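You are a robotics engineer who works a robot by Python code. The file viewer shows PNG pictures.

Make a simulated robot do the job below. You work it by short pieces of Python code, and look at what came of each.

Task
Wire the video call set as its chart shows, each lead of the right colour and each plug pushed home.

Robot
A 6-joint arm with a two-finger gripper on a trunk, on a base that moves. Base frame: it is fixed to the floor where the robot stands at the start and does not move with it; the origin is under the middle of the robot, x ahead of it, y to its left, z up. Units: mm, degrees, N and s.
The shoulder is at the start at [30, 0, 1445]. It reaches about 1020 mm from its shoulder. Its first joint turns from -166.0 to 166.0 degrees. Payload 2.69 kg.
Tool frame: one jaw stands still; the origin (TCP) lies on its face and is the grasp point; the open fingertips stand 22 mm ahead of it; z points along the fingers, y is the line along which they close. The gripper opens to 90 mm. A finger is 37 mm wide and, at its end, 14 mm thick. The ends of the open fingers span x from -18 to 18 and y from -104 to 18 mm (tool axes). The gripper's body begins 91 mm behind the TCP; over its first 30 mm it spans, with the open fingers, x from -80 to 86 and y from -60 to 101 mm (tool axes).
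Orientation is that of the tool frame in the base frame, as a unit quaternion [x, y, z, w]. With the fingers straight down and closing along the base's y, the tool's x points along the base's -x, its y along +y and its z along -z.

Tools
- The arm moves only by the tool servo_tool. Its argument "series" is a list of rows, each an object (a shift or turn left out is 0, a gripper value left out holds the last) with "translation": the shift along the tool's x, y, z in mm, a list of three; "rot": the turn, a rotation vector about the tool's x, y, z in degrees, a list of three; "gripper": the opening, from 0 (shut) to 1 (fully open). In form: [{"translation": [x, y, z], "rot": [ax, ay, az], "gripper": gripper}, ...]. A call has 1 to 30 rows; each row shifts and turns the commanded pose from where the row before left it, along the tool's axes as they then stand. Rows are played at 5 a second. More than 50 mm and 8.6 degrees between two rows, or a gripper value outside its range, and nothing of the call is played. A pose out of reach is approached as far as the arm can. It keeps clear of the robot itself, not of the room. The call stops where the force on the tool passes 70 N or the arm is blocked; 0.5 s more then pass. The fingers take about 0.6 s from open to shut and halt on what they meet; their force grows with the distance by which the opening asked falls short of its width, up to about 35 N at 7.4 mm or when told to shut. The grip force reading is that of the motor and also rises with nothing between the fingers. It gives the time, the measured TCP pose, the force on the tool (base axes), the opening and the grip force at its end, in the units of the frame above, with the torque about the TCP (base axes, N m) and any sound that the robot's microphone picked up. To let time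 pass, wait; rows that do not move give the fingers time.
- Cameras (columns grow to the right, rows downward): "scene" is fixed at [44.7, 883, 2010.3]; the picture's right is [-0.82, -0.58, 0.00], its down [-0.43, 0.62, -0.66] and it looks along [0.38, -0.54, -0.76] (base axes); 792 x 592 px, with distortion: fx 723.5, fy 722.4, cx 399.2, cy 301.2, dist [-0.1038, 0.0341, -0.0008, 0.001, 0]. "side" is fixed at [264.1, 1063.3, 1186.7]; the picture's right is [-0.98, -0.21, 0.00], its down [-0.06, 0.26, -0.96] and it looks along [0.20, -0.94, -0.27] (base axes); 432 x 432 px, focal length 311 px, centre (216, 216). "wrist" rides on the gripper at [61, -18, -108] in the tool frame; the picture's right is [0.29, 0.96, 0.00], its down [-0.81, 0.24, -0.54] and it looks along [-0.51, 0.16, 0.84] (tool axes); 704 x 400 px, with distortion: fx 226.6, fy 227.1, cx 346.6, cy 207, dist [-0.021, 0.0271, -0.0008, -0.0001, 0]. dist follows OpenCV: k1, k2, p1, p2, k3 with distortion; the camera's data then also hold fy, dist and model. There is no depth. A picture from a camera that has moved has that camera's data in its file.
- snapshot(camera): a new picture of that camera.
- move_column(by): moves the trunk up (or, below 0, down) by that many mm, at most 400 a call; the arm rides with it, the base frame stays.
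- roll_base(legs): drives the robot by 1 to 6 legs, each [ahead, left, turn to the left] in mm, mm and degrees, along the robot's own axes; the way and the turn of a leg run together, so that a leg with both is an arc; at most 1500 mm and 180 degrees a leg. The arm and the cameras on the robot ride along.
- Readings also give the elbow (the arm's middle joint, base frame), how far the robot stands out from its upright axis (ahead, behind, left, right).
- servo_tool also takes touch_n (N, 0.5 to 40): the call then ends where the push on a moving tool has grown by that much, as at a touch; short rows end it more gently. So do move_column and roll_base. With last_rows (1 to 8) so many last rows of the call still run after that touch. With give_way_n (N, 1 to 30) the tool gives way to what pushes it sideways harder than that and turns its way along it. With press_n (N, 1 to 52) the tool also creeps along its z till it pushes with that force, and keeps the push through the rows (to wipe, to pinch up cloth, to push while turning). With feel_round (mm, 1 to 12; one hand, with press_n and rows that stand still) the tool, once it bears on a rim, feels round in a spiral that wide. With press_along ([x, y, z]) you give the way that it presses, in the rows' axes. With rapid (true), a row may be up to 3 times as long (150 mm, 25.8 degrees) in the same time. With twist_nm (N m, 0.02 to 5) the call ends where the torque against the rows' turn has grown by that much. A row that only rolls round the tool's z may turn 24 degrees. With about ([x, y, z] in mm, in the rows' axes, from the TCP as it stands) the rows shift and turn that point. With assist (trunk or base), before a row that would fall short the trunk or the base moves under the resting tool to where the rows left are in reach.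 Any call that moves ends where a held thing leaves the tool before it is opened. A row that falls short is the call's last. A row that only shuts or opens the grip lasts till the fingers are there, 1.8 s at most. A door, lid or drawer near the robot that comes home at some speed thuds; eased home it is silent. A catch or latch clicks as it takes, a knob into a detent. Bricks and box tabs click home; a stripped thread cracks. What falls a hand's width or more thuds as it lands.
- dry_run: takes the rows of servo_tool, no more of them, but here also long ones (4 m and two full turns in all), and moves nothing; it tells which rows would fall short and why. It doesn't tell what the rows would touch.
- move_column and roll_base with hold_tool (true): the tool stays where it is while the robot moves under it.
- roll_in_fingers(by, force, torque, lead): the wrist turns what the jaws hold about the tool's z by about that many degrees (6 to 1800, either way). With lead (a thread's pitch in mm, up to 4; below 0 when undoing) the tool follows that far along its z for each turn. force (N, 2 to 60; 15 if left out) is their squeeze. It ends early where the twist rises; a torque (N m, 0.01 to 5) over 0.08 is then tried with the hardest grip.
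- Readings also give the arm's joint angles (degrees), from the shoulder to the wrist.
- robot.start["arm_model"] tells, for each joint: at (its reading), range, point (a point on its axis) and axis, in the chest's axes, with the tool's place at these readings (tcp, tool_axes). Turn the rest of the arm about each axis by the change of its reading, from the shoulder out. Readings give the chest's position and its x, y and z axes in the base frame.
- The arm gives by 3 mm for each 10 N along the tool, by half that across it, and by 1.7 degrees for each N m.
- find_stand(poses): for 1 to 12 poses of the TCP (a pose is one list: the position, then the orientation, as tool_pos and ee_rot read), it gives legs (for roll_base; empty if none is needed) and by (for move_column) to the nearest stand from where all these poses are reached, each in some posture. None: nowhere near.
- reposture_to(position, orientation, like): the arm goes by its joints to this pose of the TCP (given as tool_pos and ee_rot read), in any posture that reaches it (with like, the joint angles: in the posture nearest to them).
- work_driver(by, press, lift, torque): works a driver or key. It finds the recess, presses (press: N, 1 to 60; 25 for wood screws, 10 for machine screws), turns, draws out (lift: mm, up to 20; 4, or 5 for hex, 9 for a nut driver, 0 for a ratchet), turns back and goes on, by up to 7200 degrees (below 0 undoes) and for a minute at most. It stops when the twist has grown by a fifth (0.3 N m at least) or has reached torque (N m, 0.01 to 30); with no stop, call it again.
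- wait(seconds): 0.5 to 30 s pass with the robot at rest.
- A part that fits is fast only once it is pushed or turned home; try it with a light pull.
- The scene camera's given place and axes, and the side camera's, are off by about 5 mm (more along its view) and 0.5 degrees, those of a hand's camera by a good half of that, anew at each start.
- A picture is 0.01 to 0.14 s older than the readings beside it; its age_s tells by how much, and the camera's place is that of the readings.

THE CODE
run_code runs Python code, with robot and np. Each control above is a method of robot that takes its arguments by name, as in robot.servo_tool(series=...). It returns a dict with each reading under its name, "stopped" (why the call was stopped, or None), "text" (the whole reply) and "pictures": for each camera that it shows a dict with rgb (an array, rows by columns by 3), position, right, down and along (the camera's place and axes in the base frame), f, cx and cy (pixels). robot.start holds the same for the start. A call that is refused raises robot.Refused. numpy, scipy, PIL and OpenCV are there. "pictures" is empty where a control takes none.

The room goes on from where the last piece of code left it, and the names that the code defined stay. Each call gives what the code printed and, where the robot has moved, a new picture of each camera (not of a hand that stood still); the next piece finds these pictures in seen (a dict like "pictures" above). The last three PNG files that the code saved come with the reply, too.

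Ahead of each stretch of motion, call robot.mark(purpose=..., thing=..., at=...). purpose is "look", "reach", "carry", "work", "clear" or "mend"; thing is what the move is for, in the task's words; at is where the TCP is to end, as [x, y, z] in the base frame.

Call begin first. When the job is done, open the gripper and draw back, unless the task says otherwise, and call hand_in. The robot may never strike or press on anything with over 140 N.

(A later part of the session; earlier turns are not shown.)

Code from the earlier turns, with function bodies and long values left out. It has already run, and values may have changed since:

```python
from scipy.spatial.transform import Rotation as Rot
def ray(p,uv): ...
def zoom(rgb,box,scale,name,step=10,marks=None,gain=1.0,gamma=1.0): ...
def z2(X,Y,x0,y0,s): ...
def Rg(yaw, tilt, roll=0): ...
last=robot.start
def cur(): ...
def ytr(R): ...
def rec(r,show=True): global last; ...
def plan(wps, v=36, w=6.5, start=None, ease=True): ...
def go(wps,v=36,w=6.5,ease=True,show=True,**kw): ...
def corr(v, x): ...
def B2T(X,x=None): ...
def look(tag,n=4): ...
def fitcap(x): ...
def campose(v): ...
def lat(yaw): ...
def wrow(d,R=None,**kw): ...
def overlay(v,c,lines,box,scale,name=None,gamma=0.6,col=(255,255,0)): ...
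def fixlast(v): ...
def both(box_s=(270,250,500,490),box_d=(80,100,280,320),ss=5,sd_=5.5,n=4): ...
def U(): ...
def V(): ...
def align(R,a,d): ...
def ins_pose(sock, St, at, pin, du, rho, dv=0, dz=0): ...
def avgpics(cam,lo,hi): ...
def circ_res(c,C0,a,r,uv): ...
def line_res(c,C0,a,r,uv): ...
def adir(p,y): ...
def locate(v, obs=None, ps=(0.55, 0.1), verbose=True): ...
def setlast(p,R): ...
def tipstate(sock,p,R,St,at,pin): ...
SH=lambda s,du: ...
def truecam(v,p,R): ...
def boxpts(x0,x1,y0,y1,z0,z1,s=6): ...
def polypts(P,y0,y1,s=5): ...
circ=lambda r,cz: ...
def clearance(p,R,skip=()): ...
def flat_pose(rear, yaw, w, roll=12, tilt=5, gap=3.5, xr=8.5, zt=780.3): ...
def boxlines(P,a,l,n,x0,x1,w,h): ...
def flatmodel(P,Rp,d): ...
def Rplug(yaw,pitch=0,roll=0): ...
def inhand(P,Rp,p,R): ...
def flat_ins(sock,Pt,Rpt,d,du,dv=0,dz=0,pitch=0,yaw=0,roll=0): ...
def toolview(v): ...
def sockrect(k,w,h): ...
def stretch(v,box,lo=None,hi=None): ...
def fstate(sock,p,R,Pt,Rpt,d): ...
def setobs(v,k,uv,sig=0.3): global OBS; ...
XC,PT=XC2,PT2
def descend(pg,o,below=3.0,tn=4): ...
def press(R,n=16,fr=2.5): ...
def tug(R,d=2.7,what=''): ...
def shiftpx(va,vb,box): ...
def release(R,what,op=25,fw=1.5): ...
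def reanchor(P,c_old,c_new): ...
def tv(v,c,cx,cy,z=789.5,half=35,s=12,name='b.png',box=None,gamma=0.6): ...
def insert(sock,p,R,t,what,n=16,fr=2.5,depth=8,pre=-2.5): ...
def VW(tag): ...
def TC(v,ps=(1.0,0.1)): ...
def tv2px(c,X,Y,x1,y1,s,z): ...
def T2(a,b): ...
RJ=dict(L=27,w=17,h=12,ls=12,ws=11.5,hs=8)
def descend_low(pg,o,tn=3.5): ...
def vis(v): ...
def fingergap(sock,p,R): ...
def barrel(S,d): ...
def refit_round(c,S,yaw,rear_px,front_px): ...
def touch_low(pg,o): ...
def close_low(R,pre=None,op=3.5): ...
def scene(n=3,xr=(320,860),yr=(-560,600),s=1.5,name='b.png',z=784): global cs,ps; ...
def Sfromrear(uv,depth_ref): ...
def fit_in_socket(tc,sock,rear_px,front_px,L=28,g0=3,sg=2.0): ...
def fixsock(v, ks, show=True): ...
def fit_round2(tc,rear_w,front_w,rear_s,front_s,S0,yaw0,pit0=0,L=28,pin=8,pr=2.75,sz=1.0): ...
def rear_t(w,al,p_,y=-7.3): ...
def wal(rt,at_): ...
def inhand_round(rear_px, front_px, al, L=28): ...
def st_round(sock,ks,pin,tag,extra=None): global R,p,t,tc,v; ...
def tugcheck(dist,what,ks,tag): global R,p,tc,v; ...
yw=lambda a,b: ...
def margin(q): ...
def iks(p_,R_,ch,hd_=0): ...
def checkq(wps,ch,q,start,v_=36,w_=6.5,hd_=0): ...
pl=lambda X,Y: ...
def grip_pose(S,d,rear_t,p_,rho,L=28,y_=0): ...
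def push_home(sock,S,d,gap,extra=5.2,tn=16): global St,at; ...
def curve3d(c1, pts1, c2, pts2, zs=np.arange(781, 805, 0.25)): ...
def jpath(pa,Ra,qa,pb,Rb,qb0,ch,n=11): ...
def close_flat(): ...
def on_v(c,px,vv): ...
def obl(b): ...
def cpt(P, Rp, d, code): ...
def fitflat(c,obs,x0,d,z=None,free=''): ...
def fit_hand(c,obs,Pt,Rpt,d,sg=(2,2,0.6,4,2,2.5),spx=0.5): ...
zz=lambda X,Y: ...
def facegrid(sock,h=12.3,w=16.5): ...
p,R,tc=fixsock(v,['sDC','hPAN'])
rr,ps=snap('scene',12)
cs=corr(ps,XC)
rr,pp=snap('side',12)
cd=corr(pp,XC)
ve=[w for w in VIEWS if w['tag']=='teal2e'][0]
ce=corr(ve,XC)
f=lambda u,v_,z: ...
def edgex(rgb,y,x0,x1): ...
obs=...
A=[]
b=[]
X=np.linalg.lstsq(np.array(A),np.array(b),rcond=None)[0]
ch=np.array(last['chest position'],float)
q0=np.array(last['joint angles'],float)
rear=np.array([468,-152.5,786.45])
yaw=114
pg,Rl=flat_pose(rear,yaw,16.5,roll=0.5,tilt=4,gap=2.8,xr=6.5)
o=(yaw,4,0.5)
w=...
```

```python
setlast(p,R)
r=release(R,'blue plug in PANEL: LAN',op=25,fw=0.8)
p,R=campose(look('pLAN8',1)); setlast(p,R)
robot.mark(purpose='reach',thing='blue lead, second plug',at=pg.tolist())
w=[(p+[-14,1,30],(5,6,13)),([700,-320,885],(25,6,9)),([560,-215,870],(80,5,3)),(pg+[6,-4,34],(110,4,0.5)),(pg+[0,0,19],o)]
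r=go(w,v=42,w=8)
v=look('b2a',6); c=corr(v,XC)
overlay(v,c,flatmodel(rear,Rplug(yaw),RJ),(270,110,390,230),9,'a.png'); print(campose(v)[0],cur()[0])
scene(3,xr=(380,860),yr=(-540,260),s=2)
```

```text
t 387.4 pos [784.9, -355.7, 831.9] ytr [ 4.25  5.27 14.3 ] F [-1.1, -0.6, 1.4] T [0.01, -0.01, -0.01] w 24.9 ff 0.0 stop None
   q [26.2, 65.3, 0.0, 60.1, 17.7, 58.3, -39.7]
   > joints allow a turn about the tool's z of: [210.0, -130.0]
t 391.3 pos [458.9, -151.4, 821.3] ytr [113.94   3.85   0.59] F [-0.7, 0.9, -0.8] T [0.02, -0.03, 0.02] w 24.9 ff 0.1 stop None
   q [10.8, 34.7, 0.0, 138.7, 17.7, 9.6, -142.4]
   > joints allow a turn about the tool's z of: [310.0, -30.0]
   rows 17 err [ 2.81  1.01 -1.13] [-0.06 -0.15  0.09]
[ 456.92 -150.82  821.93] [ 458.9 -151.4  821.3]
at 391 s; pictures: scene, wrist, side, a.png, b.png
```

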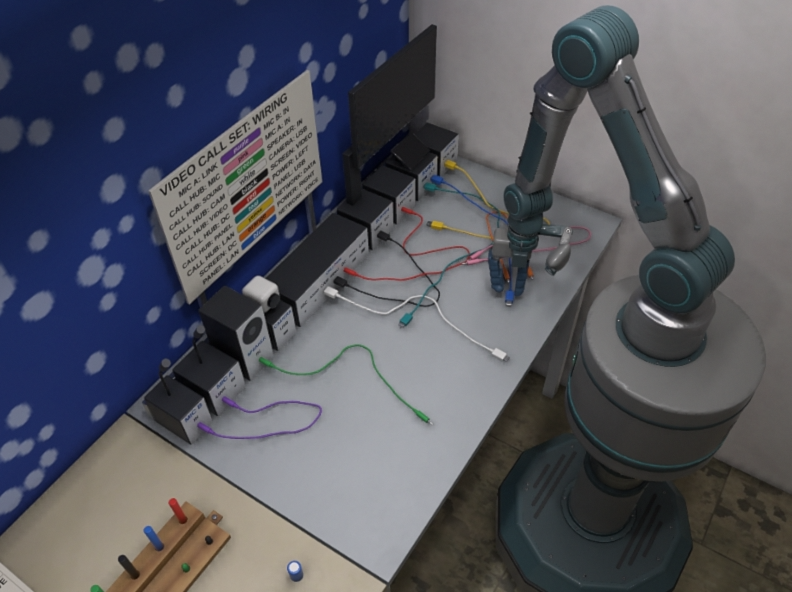

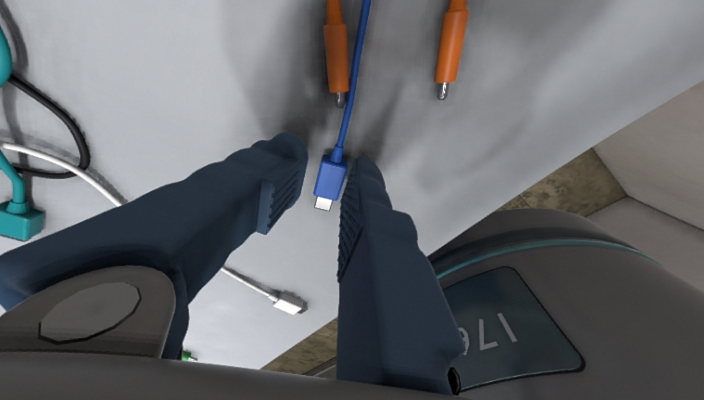

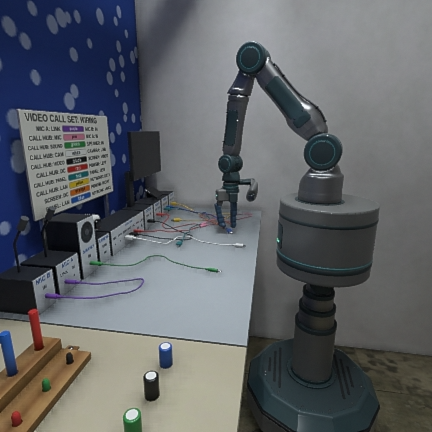

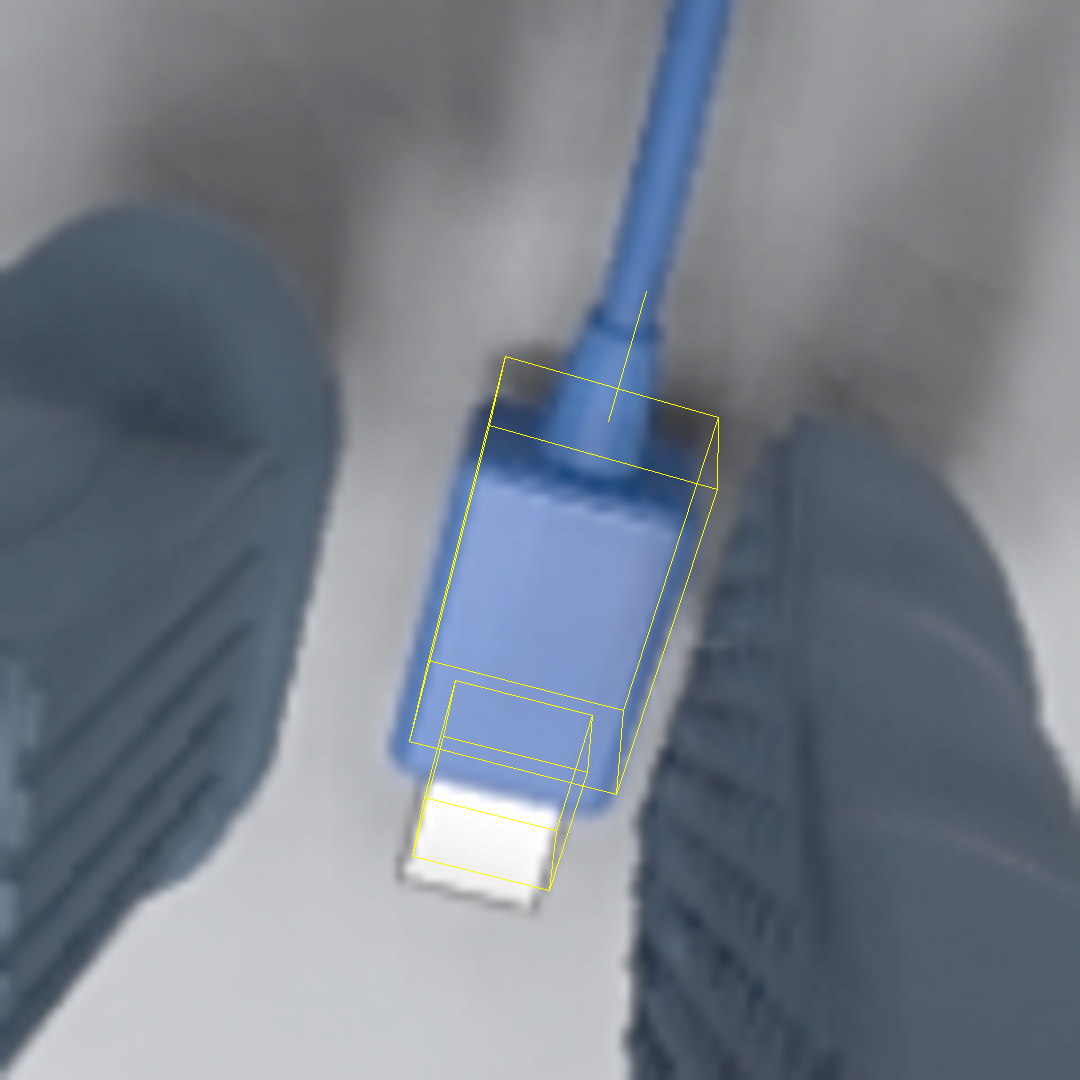

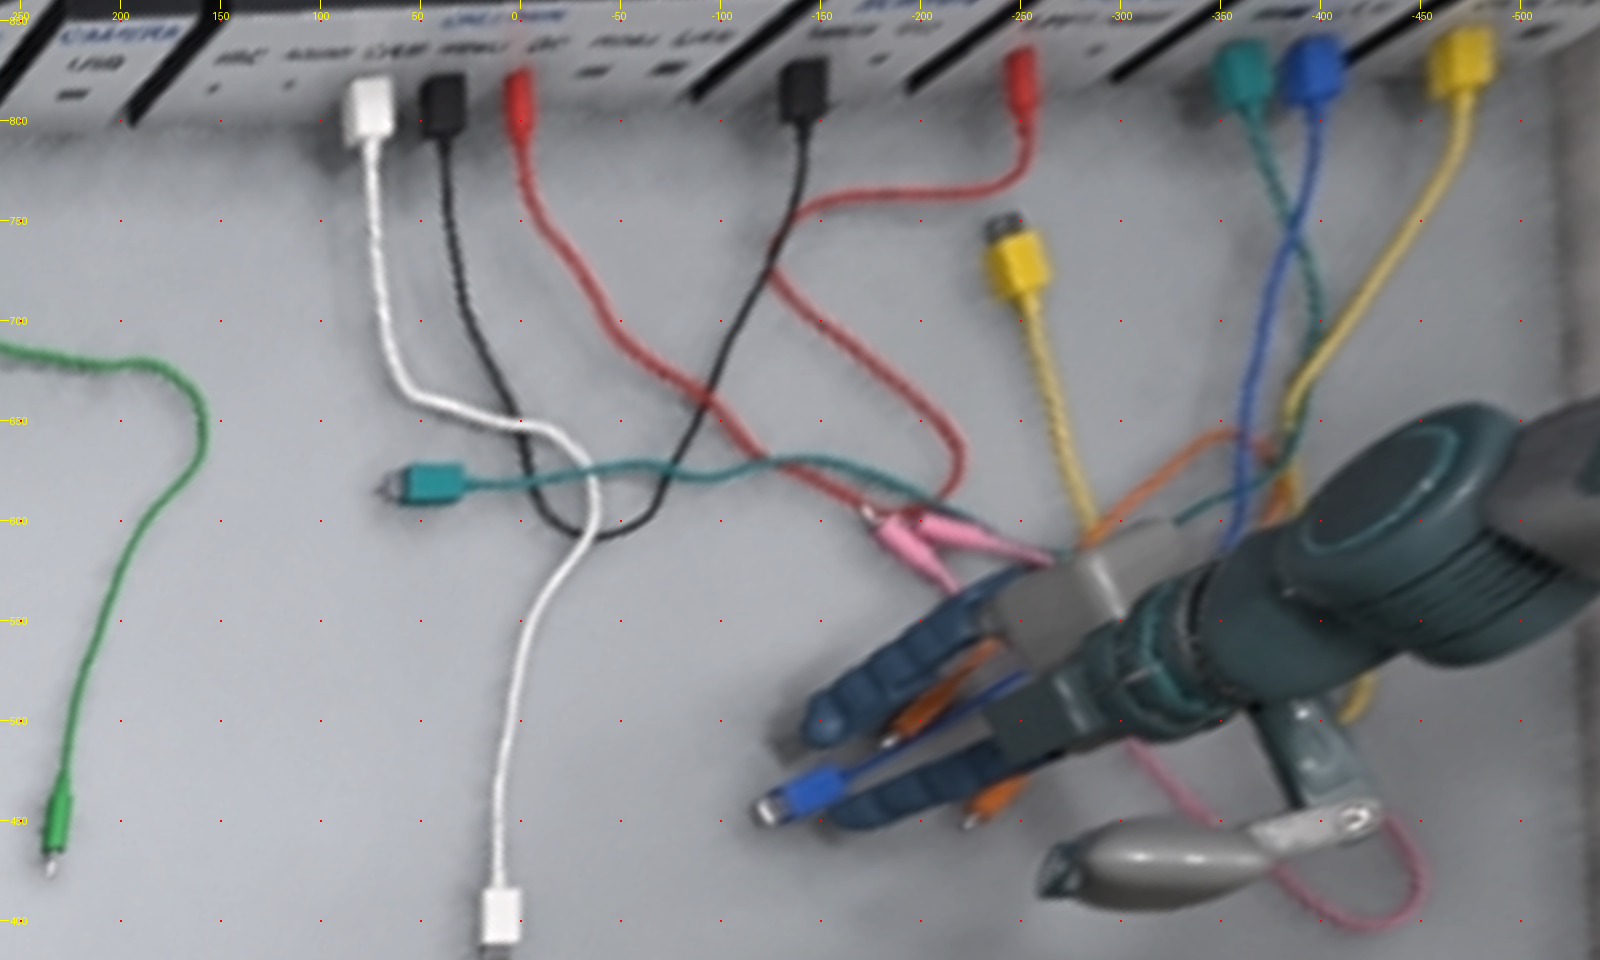

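```python
zz=lambda X,Y:z2(X,Y,270,110,9)
obs=[(('b',0,-1,-1),zz(480,402)),(('b',0,1,-1),zz(697,462)),(('b',0,1,1),zz(703,530)),(('b',0,-1,1),zz(462,466)),(('b',1,-1,1),zz(387,765)),(('b',1,1,1),zz(604,820)),(('s',1,-1,1),zz(398,878)),(('s',1,1,1),zz(538,912))]
rear,yaw=fitflat(c,obs,[468,-152,114],RJ)
pg,Rl=flat_pose(rear,yaw,16.5,roll=0.5,tilt=4,gap=2.2,xr=6.5); o=(yaw,4,0.5); print(pg)
setlast(*campose(v))
r=descend(pg,o,below=3.5,tn=5)
v=look('b2b',4); c=corr(v,XC)
overlay(v,c,flatmodel(rear,Rplug(yaw),RJ),(270,110,390,230),9,'a.png'); print(campose(v)[0]-pg)
```

```text
fit [ 467.35 -149.26  114.18] [ 0.6 -0.9 -0.  -1.  -0.9 -0.5  0.8 -0.2  0.6  1.  -0.6  0.5 -0.1  0.9 -0.5  0.7]
[ 455.98 -148.97  803.43]
t 392.5 pos [457.7, -150.5, 814.6] ytr [113.79   3.95   0.66] F [-0.3, 0.2, 1.1] T [0.01, 0.0, -0.03] w 24.9 ff 0.1 stop stopped in row 3: the force on the tool changed by as much as was asked; the commanded pose now lies on the row's line, as far along as the tool got
   q [10.6, 35.7, 0.0, 138.6, 19.2, 8.8, -143.4]
   > joints allow a turn about the tool's z of: [320.0, -30.0]
   > stopped in row 3: the force on the tool changed by as much as was asked; the commanded pose now lies on the row's line, as far along as the tool got
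[ 0.83 -1.47 11.04]
at 392 s; pictures: scene, wrist, side, a.png
```

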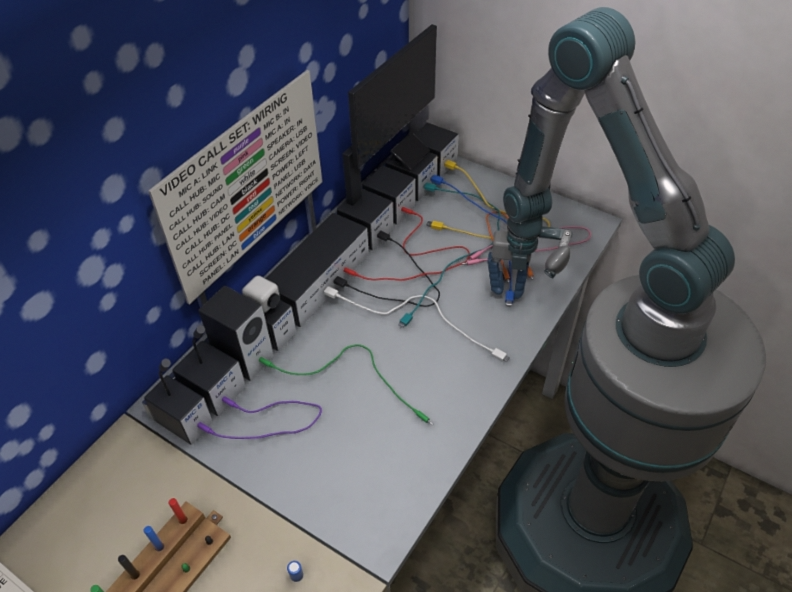

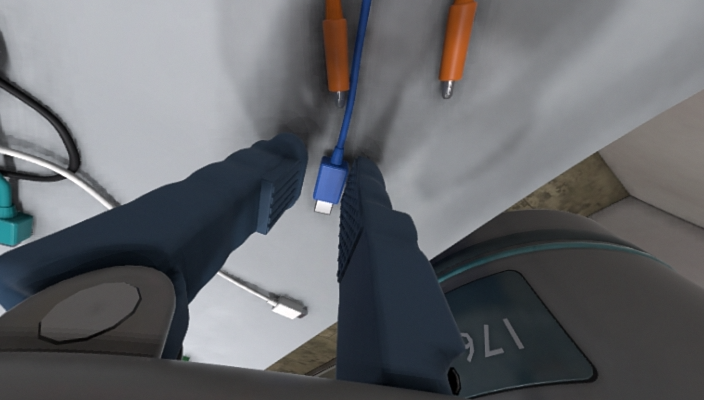

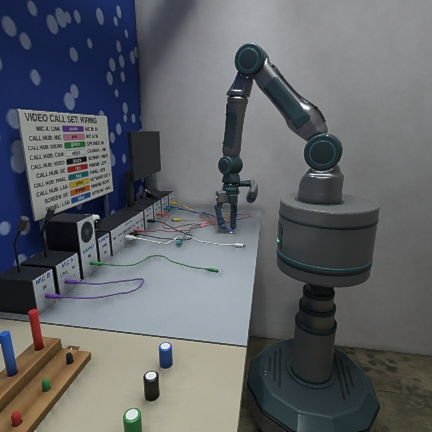

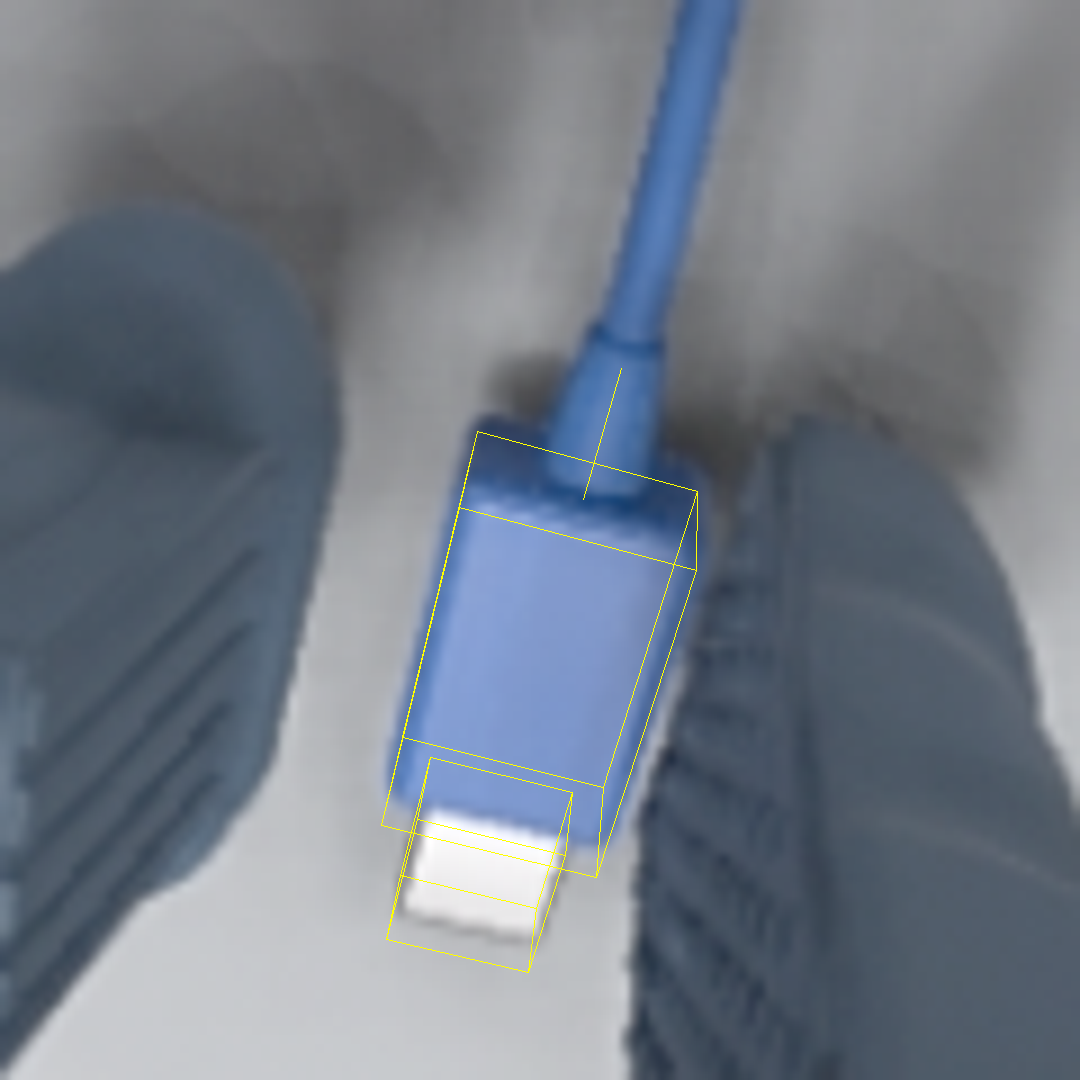

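```python
obs=[(('b',0,-1,-1),zz(480,412)),(('b',0,1,-1),zz(706,475)),(('b',0,-1,1),zz(458,490)),(('b',1,-1,1),zz(385,795)),(('b',1,1,1),zz(610,852)),(('s',1,-1,1),zz(400,910)),(('s',1,1,1),zz(540,943))]
rear,yaw=fitflat(c,obs,[468,-152,114],RJ)
p,R=campose(v); print(inhand(rear,Rplug(yaw),p,R)[0])
pg,Rl=flat_pose(rear,yaw,16.5,roll=0.5,tilt=4,gap=3.2,xr=6.5); o=(yaw,4,0.5); print(pg-p)
setlast(p,R); d=pg-p; d[2]=0
rows=[wrow(d*0.5+[0,0,1.0],R),wrow(d*0.5,R)]+[wrow([0,0,-2.6],R)]*3+[wrow([0,0,-1.5],R)]*5
r=rec(robot.servo_tool(series=rows,touch_n=5))
v=look('b2c',4); c=corr(v,XC)
overlay(v,c,flatmodel(rear,Rplug(yaw),RJ),(270,110,390,230),9,'a.png'); print(campose(v)[0]-pg)
```

```text
fit [ 468.37 -151.12  114.85] [ 0.1 -0.7 -0.2 -1.2  0.6 -1.   0.4  1.1 -0.5  0.3 -0.5  1.2 -0.1  1.1]
[  7.14 -10.6   27.5 ]
[ -0.72  -0.94 -11.04]
t 395.2 pos [457.5, -151.2, 803.6] ytr [113.79   3.95   0.66] F [-0.4, -1.1, 0.5] T [0.03, 0.04, 0.04] w 24.9 ff 0.1 stop stopped in row 10: the force on the tool changed by as much as was asked; the commanded pose now lies on the row's line, as far along as the tool got
   q [10.9, 37.8, 0.0, 138.2, 23.5, 7.2, -148.1]
   > joints allow a turn about the tool's z of: [320.0, -20.0]
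   > stopped in row 10: the force on the tool changed by as much as was asked; the commanded pose now lies on the row's line, as far along as the tool got
[-0.99 -0.07 -0.56]
at 395 s; pictures: scene, wrist, side, a.png
```

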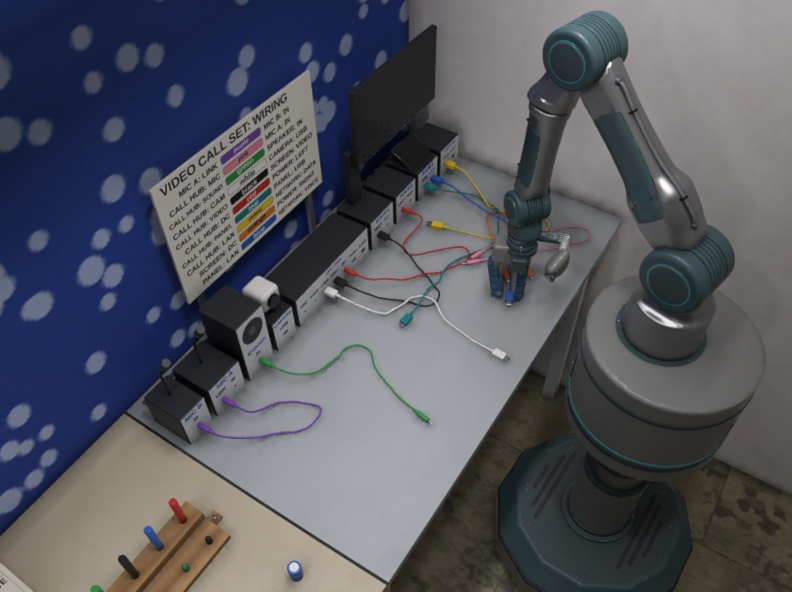

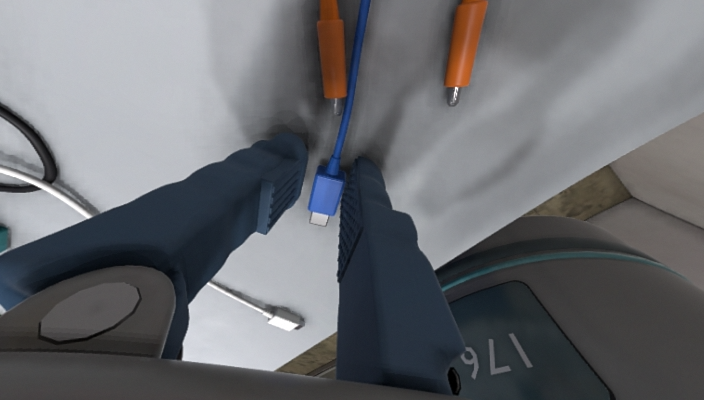

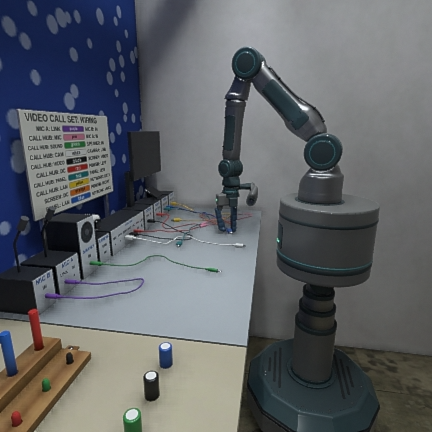

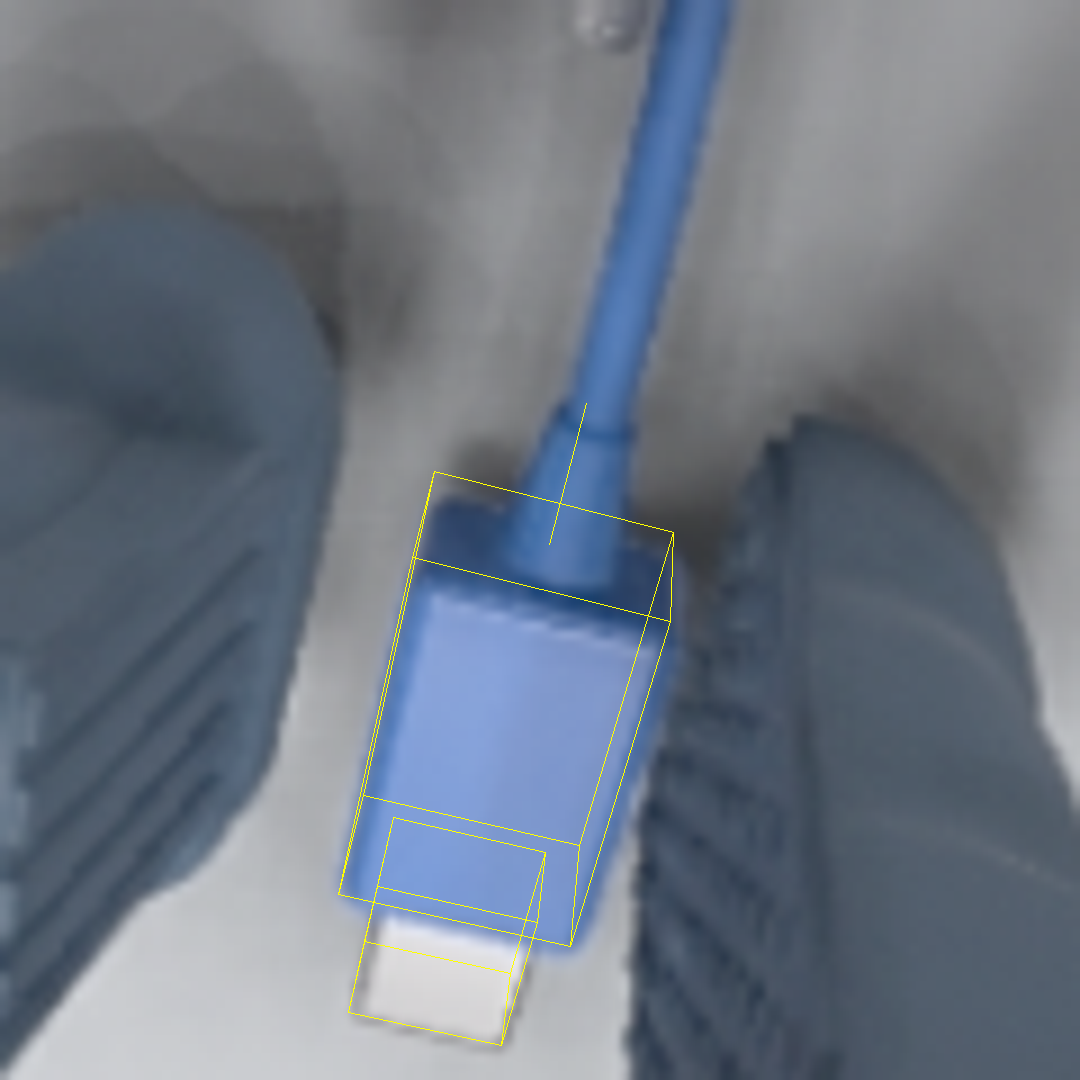

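```python
R=cur()[1]
r=rec(robot.servo_tool(series=[wrow([0,0,-1.6],R,gripper=19/90),{},{'gripper':0}]))
v=look('b2d',8); c=toolview(v); p,R=campose(v)
Pt,Rpt=inhand(rear,Rplug(yaw),p,R); Pt[1]=-9.2; Pt[0]-=1.2; Rpt=Rg(0,ytr(R)[1],0).T@Rplug(0); print(p,Pt)
overlay(v,c,flatmodel(Pt,Rpt,RJ),(290,145,370,240),11,'a.png',gamma=0.6)
```

```text
t 396.3 pos [455.6, -150.3, 803.4] ytr [114.2    3.73   0.78] F [-0.1, 4.0, 8.9] T [0.01, -0.05, 0.0] w 0.0 ff 27.0 stop None
   q [10.6, 37.9, 0.0, 138.1, 22.1, 7.1, -146.8]
   > mean force: [-0.67, -0.44, 8.96]
   > joints allow a turn about the tool's z of: [320.0, -20.0]
[ 456.7  -150.19  802.62] [ 5.43 -9.2  15.65]
at 396 s; pictures: scene, wrist, side, a.png
```

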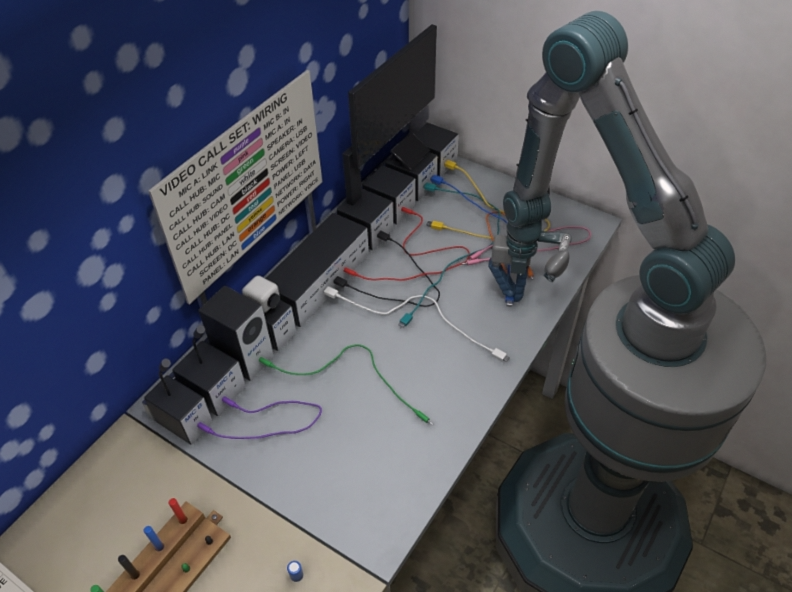

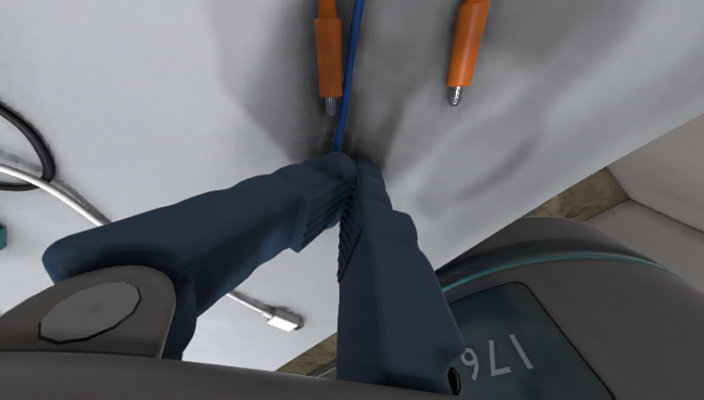

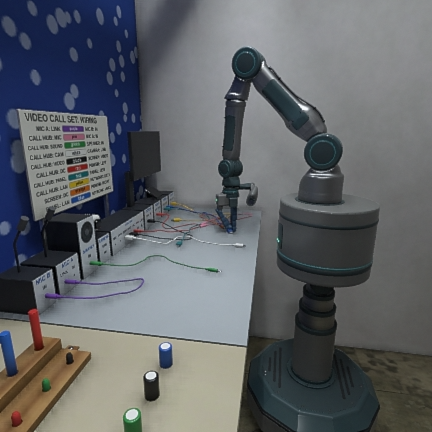

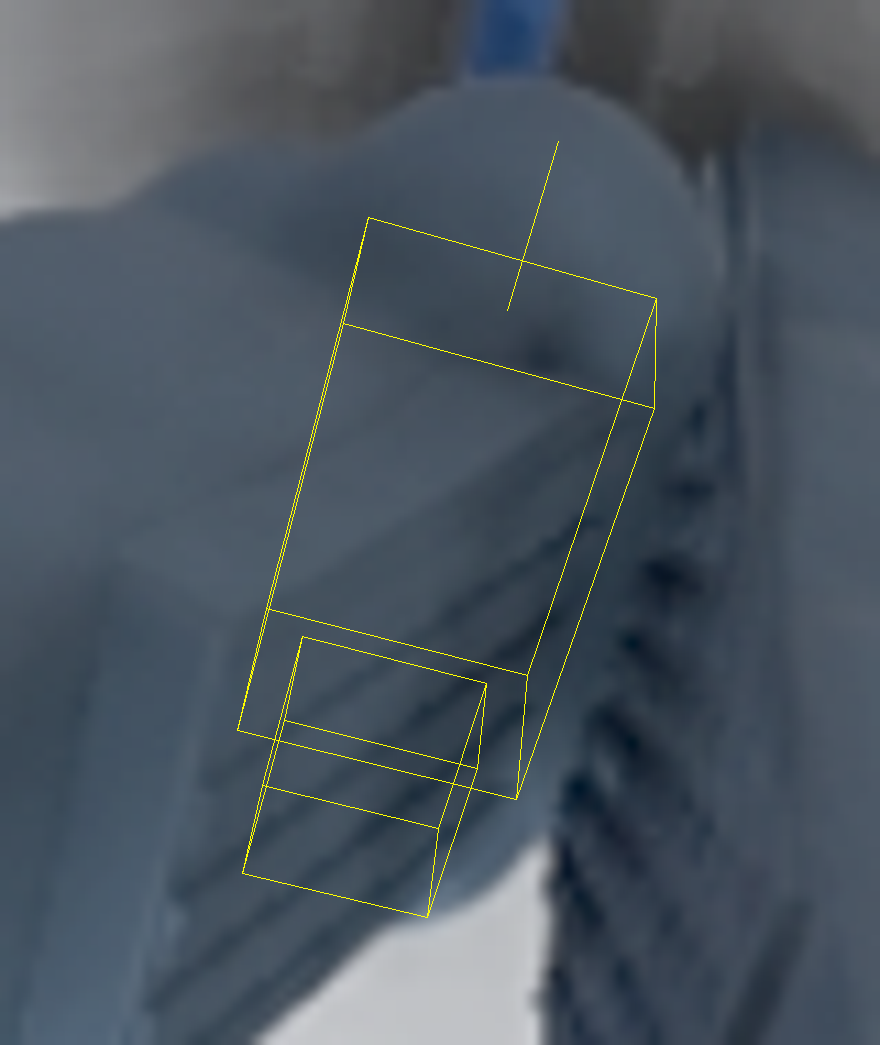

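```python
setlast(p,R); e0=ytr(R)
robot.mark(purpose='mend',thing='blue lead, second plug: grip anew',at=p.tolist())
Fp=p+R@np.array([0,0,22.]); o=(e0[0],1.5,3.3); Rn=Rg(*o)
pn=Fp+1.2*lat(e0[0])-Rn@np.array([0,0,22.]); pn[2]=780.3+22*np.cos(np.radians(3.3))+16*np.sin(np.radians(1.5))+0.3
print(pn-p)
rows=[wrow([0,0,2.2],R,gripper=25/90),{}]
rows+=[dict(translation=(R.T@(pn-p-[0,0,0.0])).tolist(),rot=np.degrees(Rot.from_matrix(R.T@Rn).as_rotvec()).tolist())]
r=rec(robot.servo_tool(series=rows))
v=look('b2e',8); c=corr(v,XC); p,R=campose(v); print(p)
overlay(v,c,flatmodel(rear,Rplug(yaw),RJ),(270,120,390,240),9,'a.png')
```

```text
[-0.52  0.7   0.36]
t 397.3 pos [455.6, -152.1, 809.7] ytr [113.86   1.65   2.3 ] F [-4.7, -2.5, 18.6] T [0.15, -0.41, -0.03] w 22.2 ff 0.0 stop None
   q [8.8, 36.8, 0.0, 138.1, 0.6, 7.9, -123.2]
   > joints allow a turn about the tool's z of: [290.0, -50.0]
[ 454.88 -151.02  809.31]
at 397 s; pictures: scene, wrist, side, a.png
```

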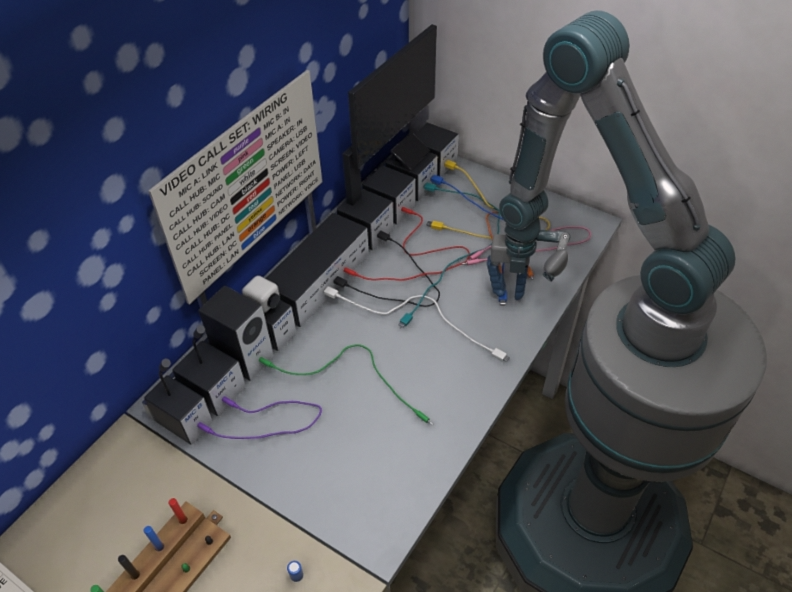

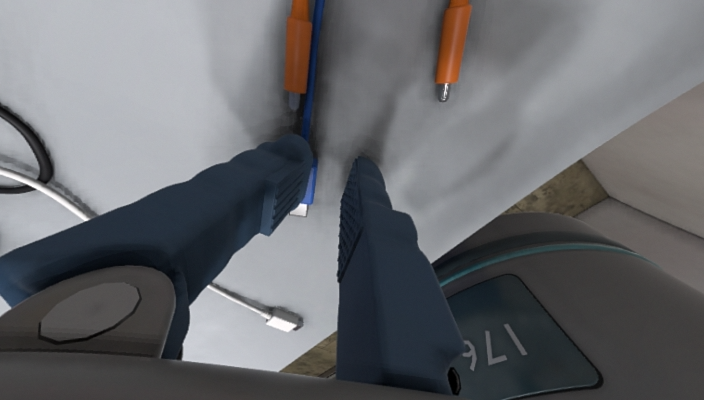

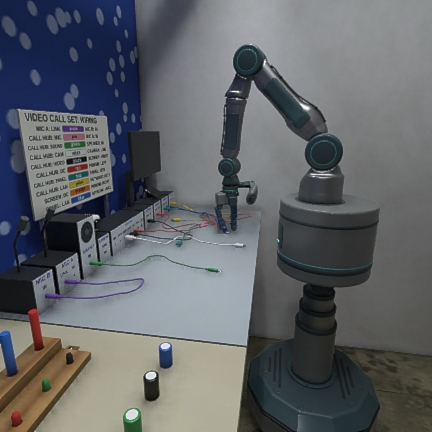

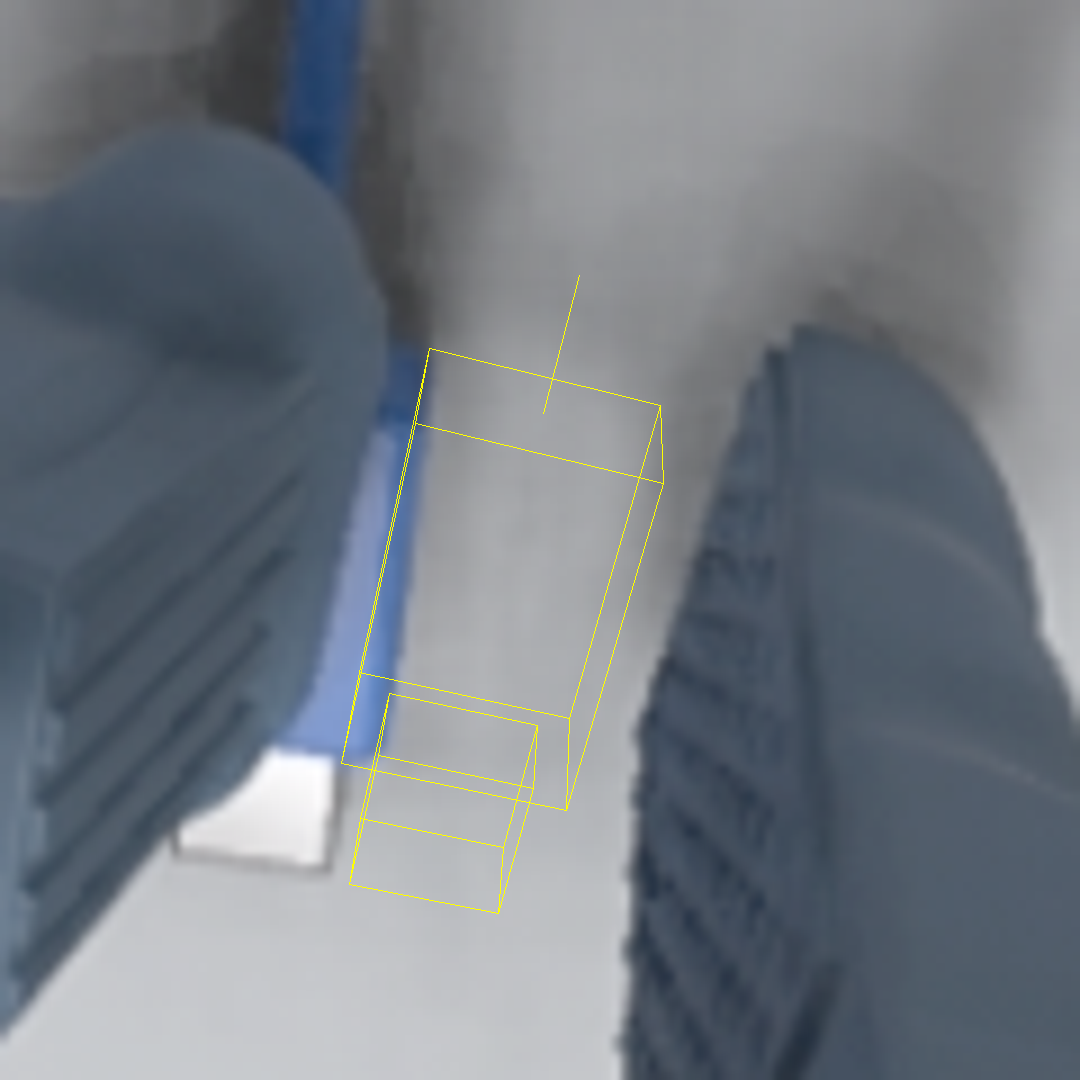

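```python
zz=lambda X,Y:z2(X,Y,270,120,9)
obs=[(('b',0,1,-1),zz(428,350)),(('b',0,1,1),zz(432,428)),(('b',1,1,1),zz(385,768)),(('s',1,-1,1),zz(170,857)),(('s',1,1,1),zz(328,875))]
rear,yaw=fitflat(c,obs,[480,-145,116],RJ)
pg,Rl=flat_pose(rear,yaw,16.5,roll=3.5,tilt=1,gap=4.0,xr=7); o=(yaw,1,3.5); print(pg,pg-p)
pc=pn+[0,0,2.2]  # where the arm was last told to be
setlast(pc,Rn)
r=go([(pc+[0,0,9],None),(pg+[0,0,14],o)],v=7,w=3,ease=False)
v=look('b2f',8); c=corr(v,XC); p,R=campose(v); print(p-pg)
overlay(v,c,flatmodel(rear,Rplug(yaw),RJ),(270,120,390,240),9,'a.png')
```

```text
fit [ 482.56 -144.02  118.98] [ 1.2 -0.1 -0.8 -0.4 -0.9  0.1  0.4  0.1  0.1  0.5]
[ 469.83 -143.52  802.55] [14.95  7.5  -6.76]
t 398.6 pos [470.2, -144.0, 814.3] ytr [118.95   1.21   3.37] F [0.4, -0.4, 0.7] T [-0.04, -0.02, -0.03] w 24.7 ff 0.1 stop None
   q [6.8, 36.3, 0.0, 136.1, -5.0, 10.9, -120.9]
   > joints allow a turn about the tool's z of: [290.0, -50.0]
   rows 4 err [ 0.37 -0.48 -2.25] [-0.03  0.21 -0.13]
[-0.29 -1.09 11.56]
at 399 s; pictures: scene, wrist, side, a.png
```

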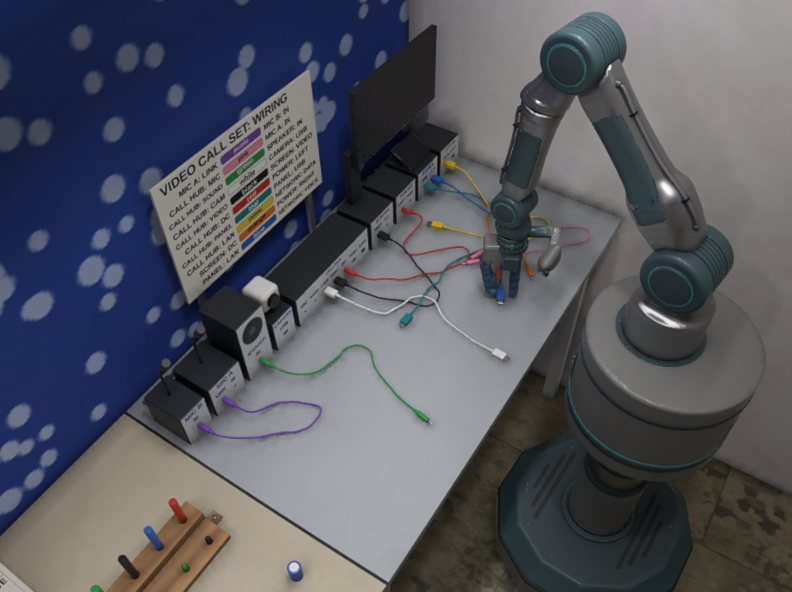

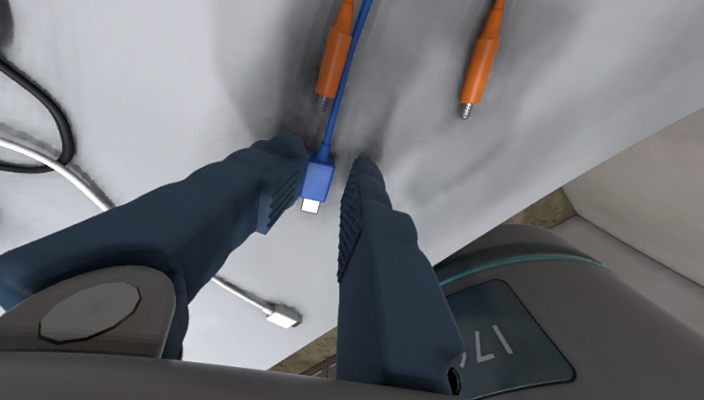

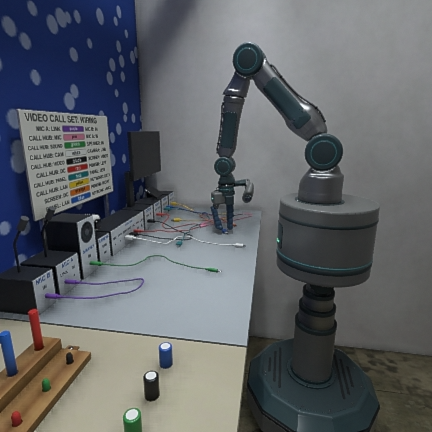

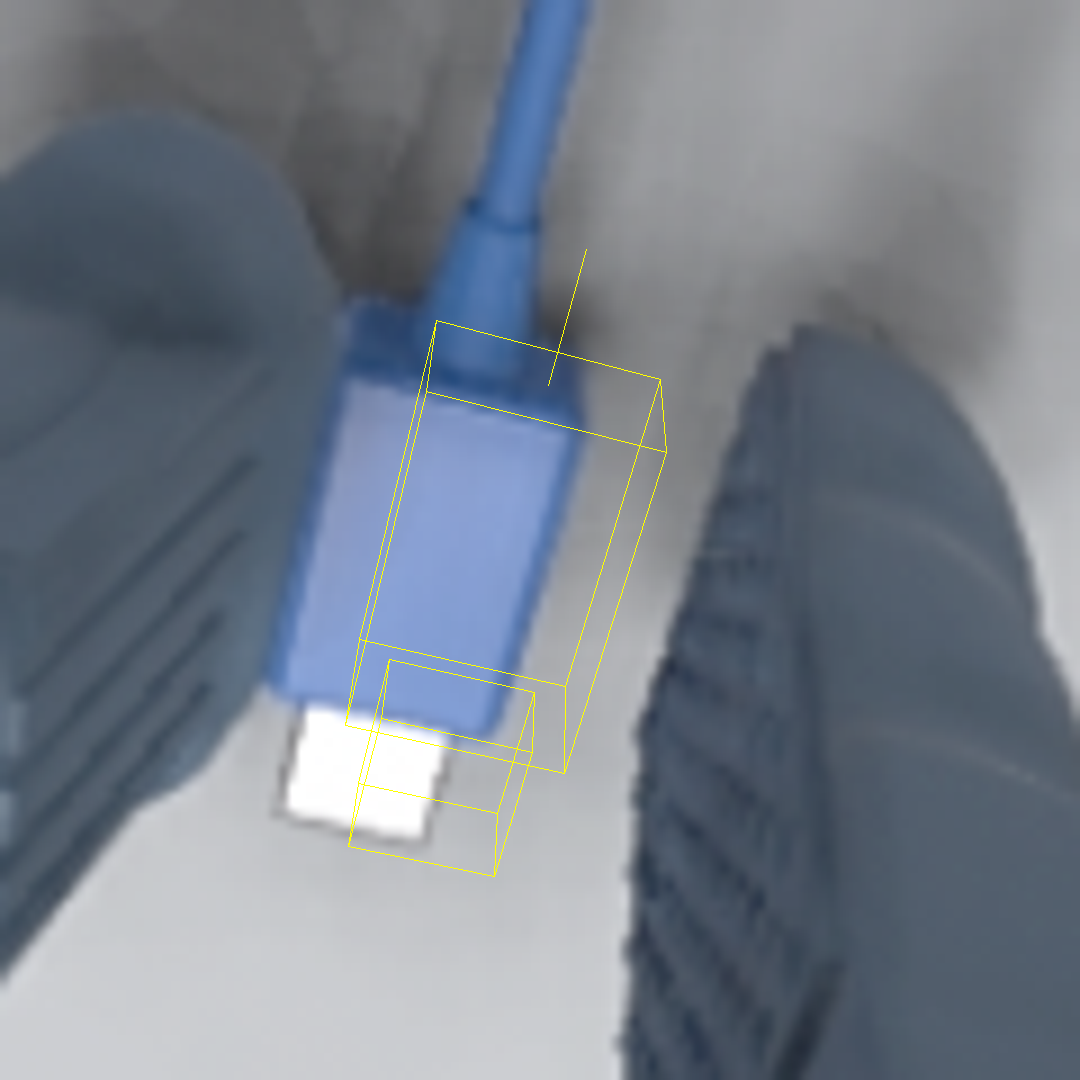

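```python
obs=[(('b',0,-1,-1),zz(348,293)),(('b',0,1,-1),zz(572,347)),(('b',0,1,1),zz(587,420)),(('b',0,-1,1),zz(335,365)),(('b',1,-1,1),zz(266,695)),(('b',1,1,1),zz(492,745)),(('s',1,-1,1),zz(274,814)),(('s',1,1,1),zz(425,845))]
rear,yaw=fitflat(c,obs,[480,-145,116],RJ)
pg,Rl=flat_pose(rear,yaw,16.5,roll=3.5,tilt=1,gap=4.2,xr=7); o=(yaw,1,3.5); print(pg,pg-p)
setlast(p,R)
rows,Q=plan([(pg+[0,0,12.5],o)],v=3.5,w=2,ease=False)
rows+=[wrow([0,0,-2.8],Rl)]*3+[wrow([0,0,-1.5],Rl)]*6
r=rec(robot.servo_tool(series=rows,touch_n=5))
v=look('b2g',8); c=corr(v,XC); p,R=campose(v); print(p-pg)
overlay(v,c,flatmodel(rear,Rplug(yaw),RJ),(270,120,390,240),9,'a.png')
```

```text
fit [ 488.45 -141.71  119.62] [ 0.4 -0.5  0.9 -0.1 -0.7 -0.3 -0.1 -0.9 -0.1  0.5 -0.3  0.2  0.1  0.9 -0.1  0.8]
[ 475.54 -141.44  802.55] [  6.     3.16 -11.56]
t 401.2 pos [476.1, -140.6, 802.8] ytr [119.47   1.44   3.23] F [0.3, 0.5, 1.2] T [0.0, -0.02, -0.02] w 24.7 ff 0.0 stop stopped in row 11: the force on the tool changed by as much as was asked; the commanded pose now lies on the row's line, as far along as the tool got
   q [6.1, 38.6, 0.0, 134.7, -5.2, 10.0, -120.5]
   > joints allow a turn about the tool's z of: [290.0, -50.0]
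   > stopped in row 11: the force on the tool changed by as much as was asked; the commanded pose now lies on the row's line, as far along as the tool got
[ 1.07  1.65 -0.15]
at 401 s; pictures: scene, wrist, side, a.png
```

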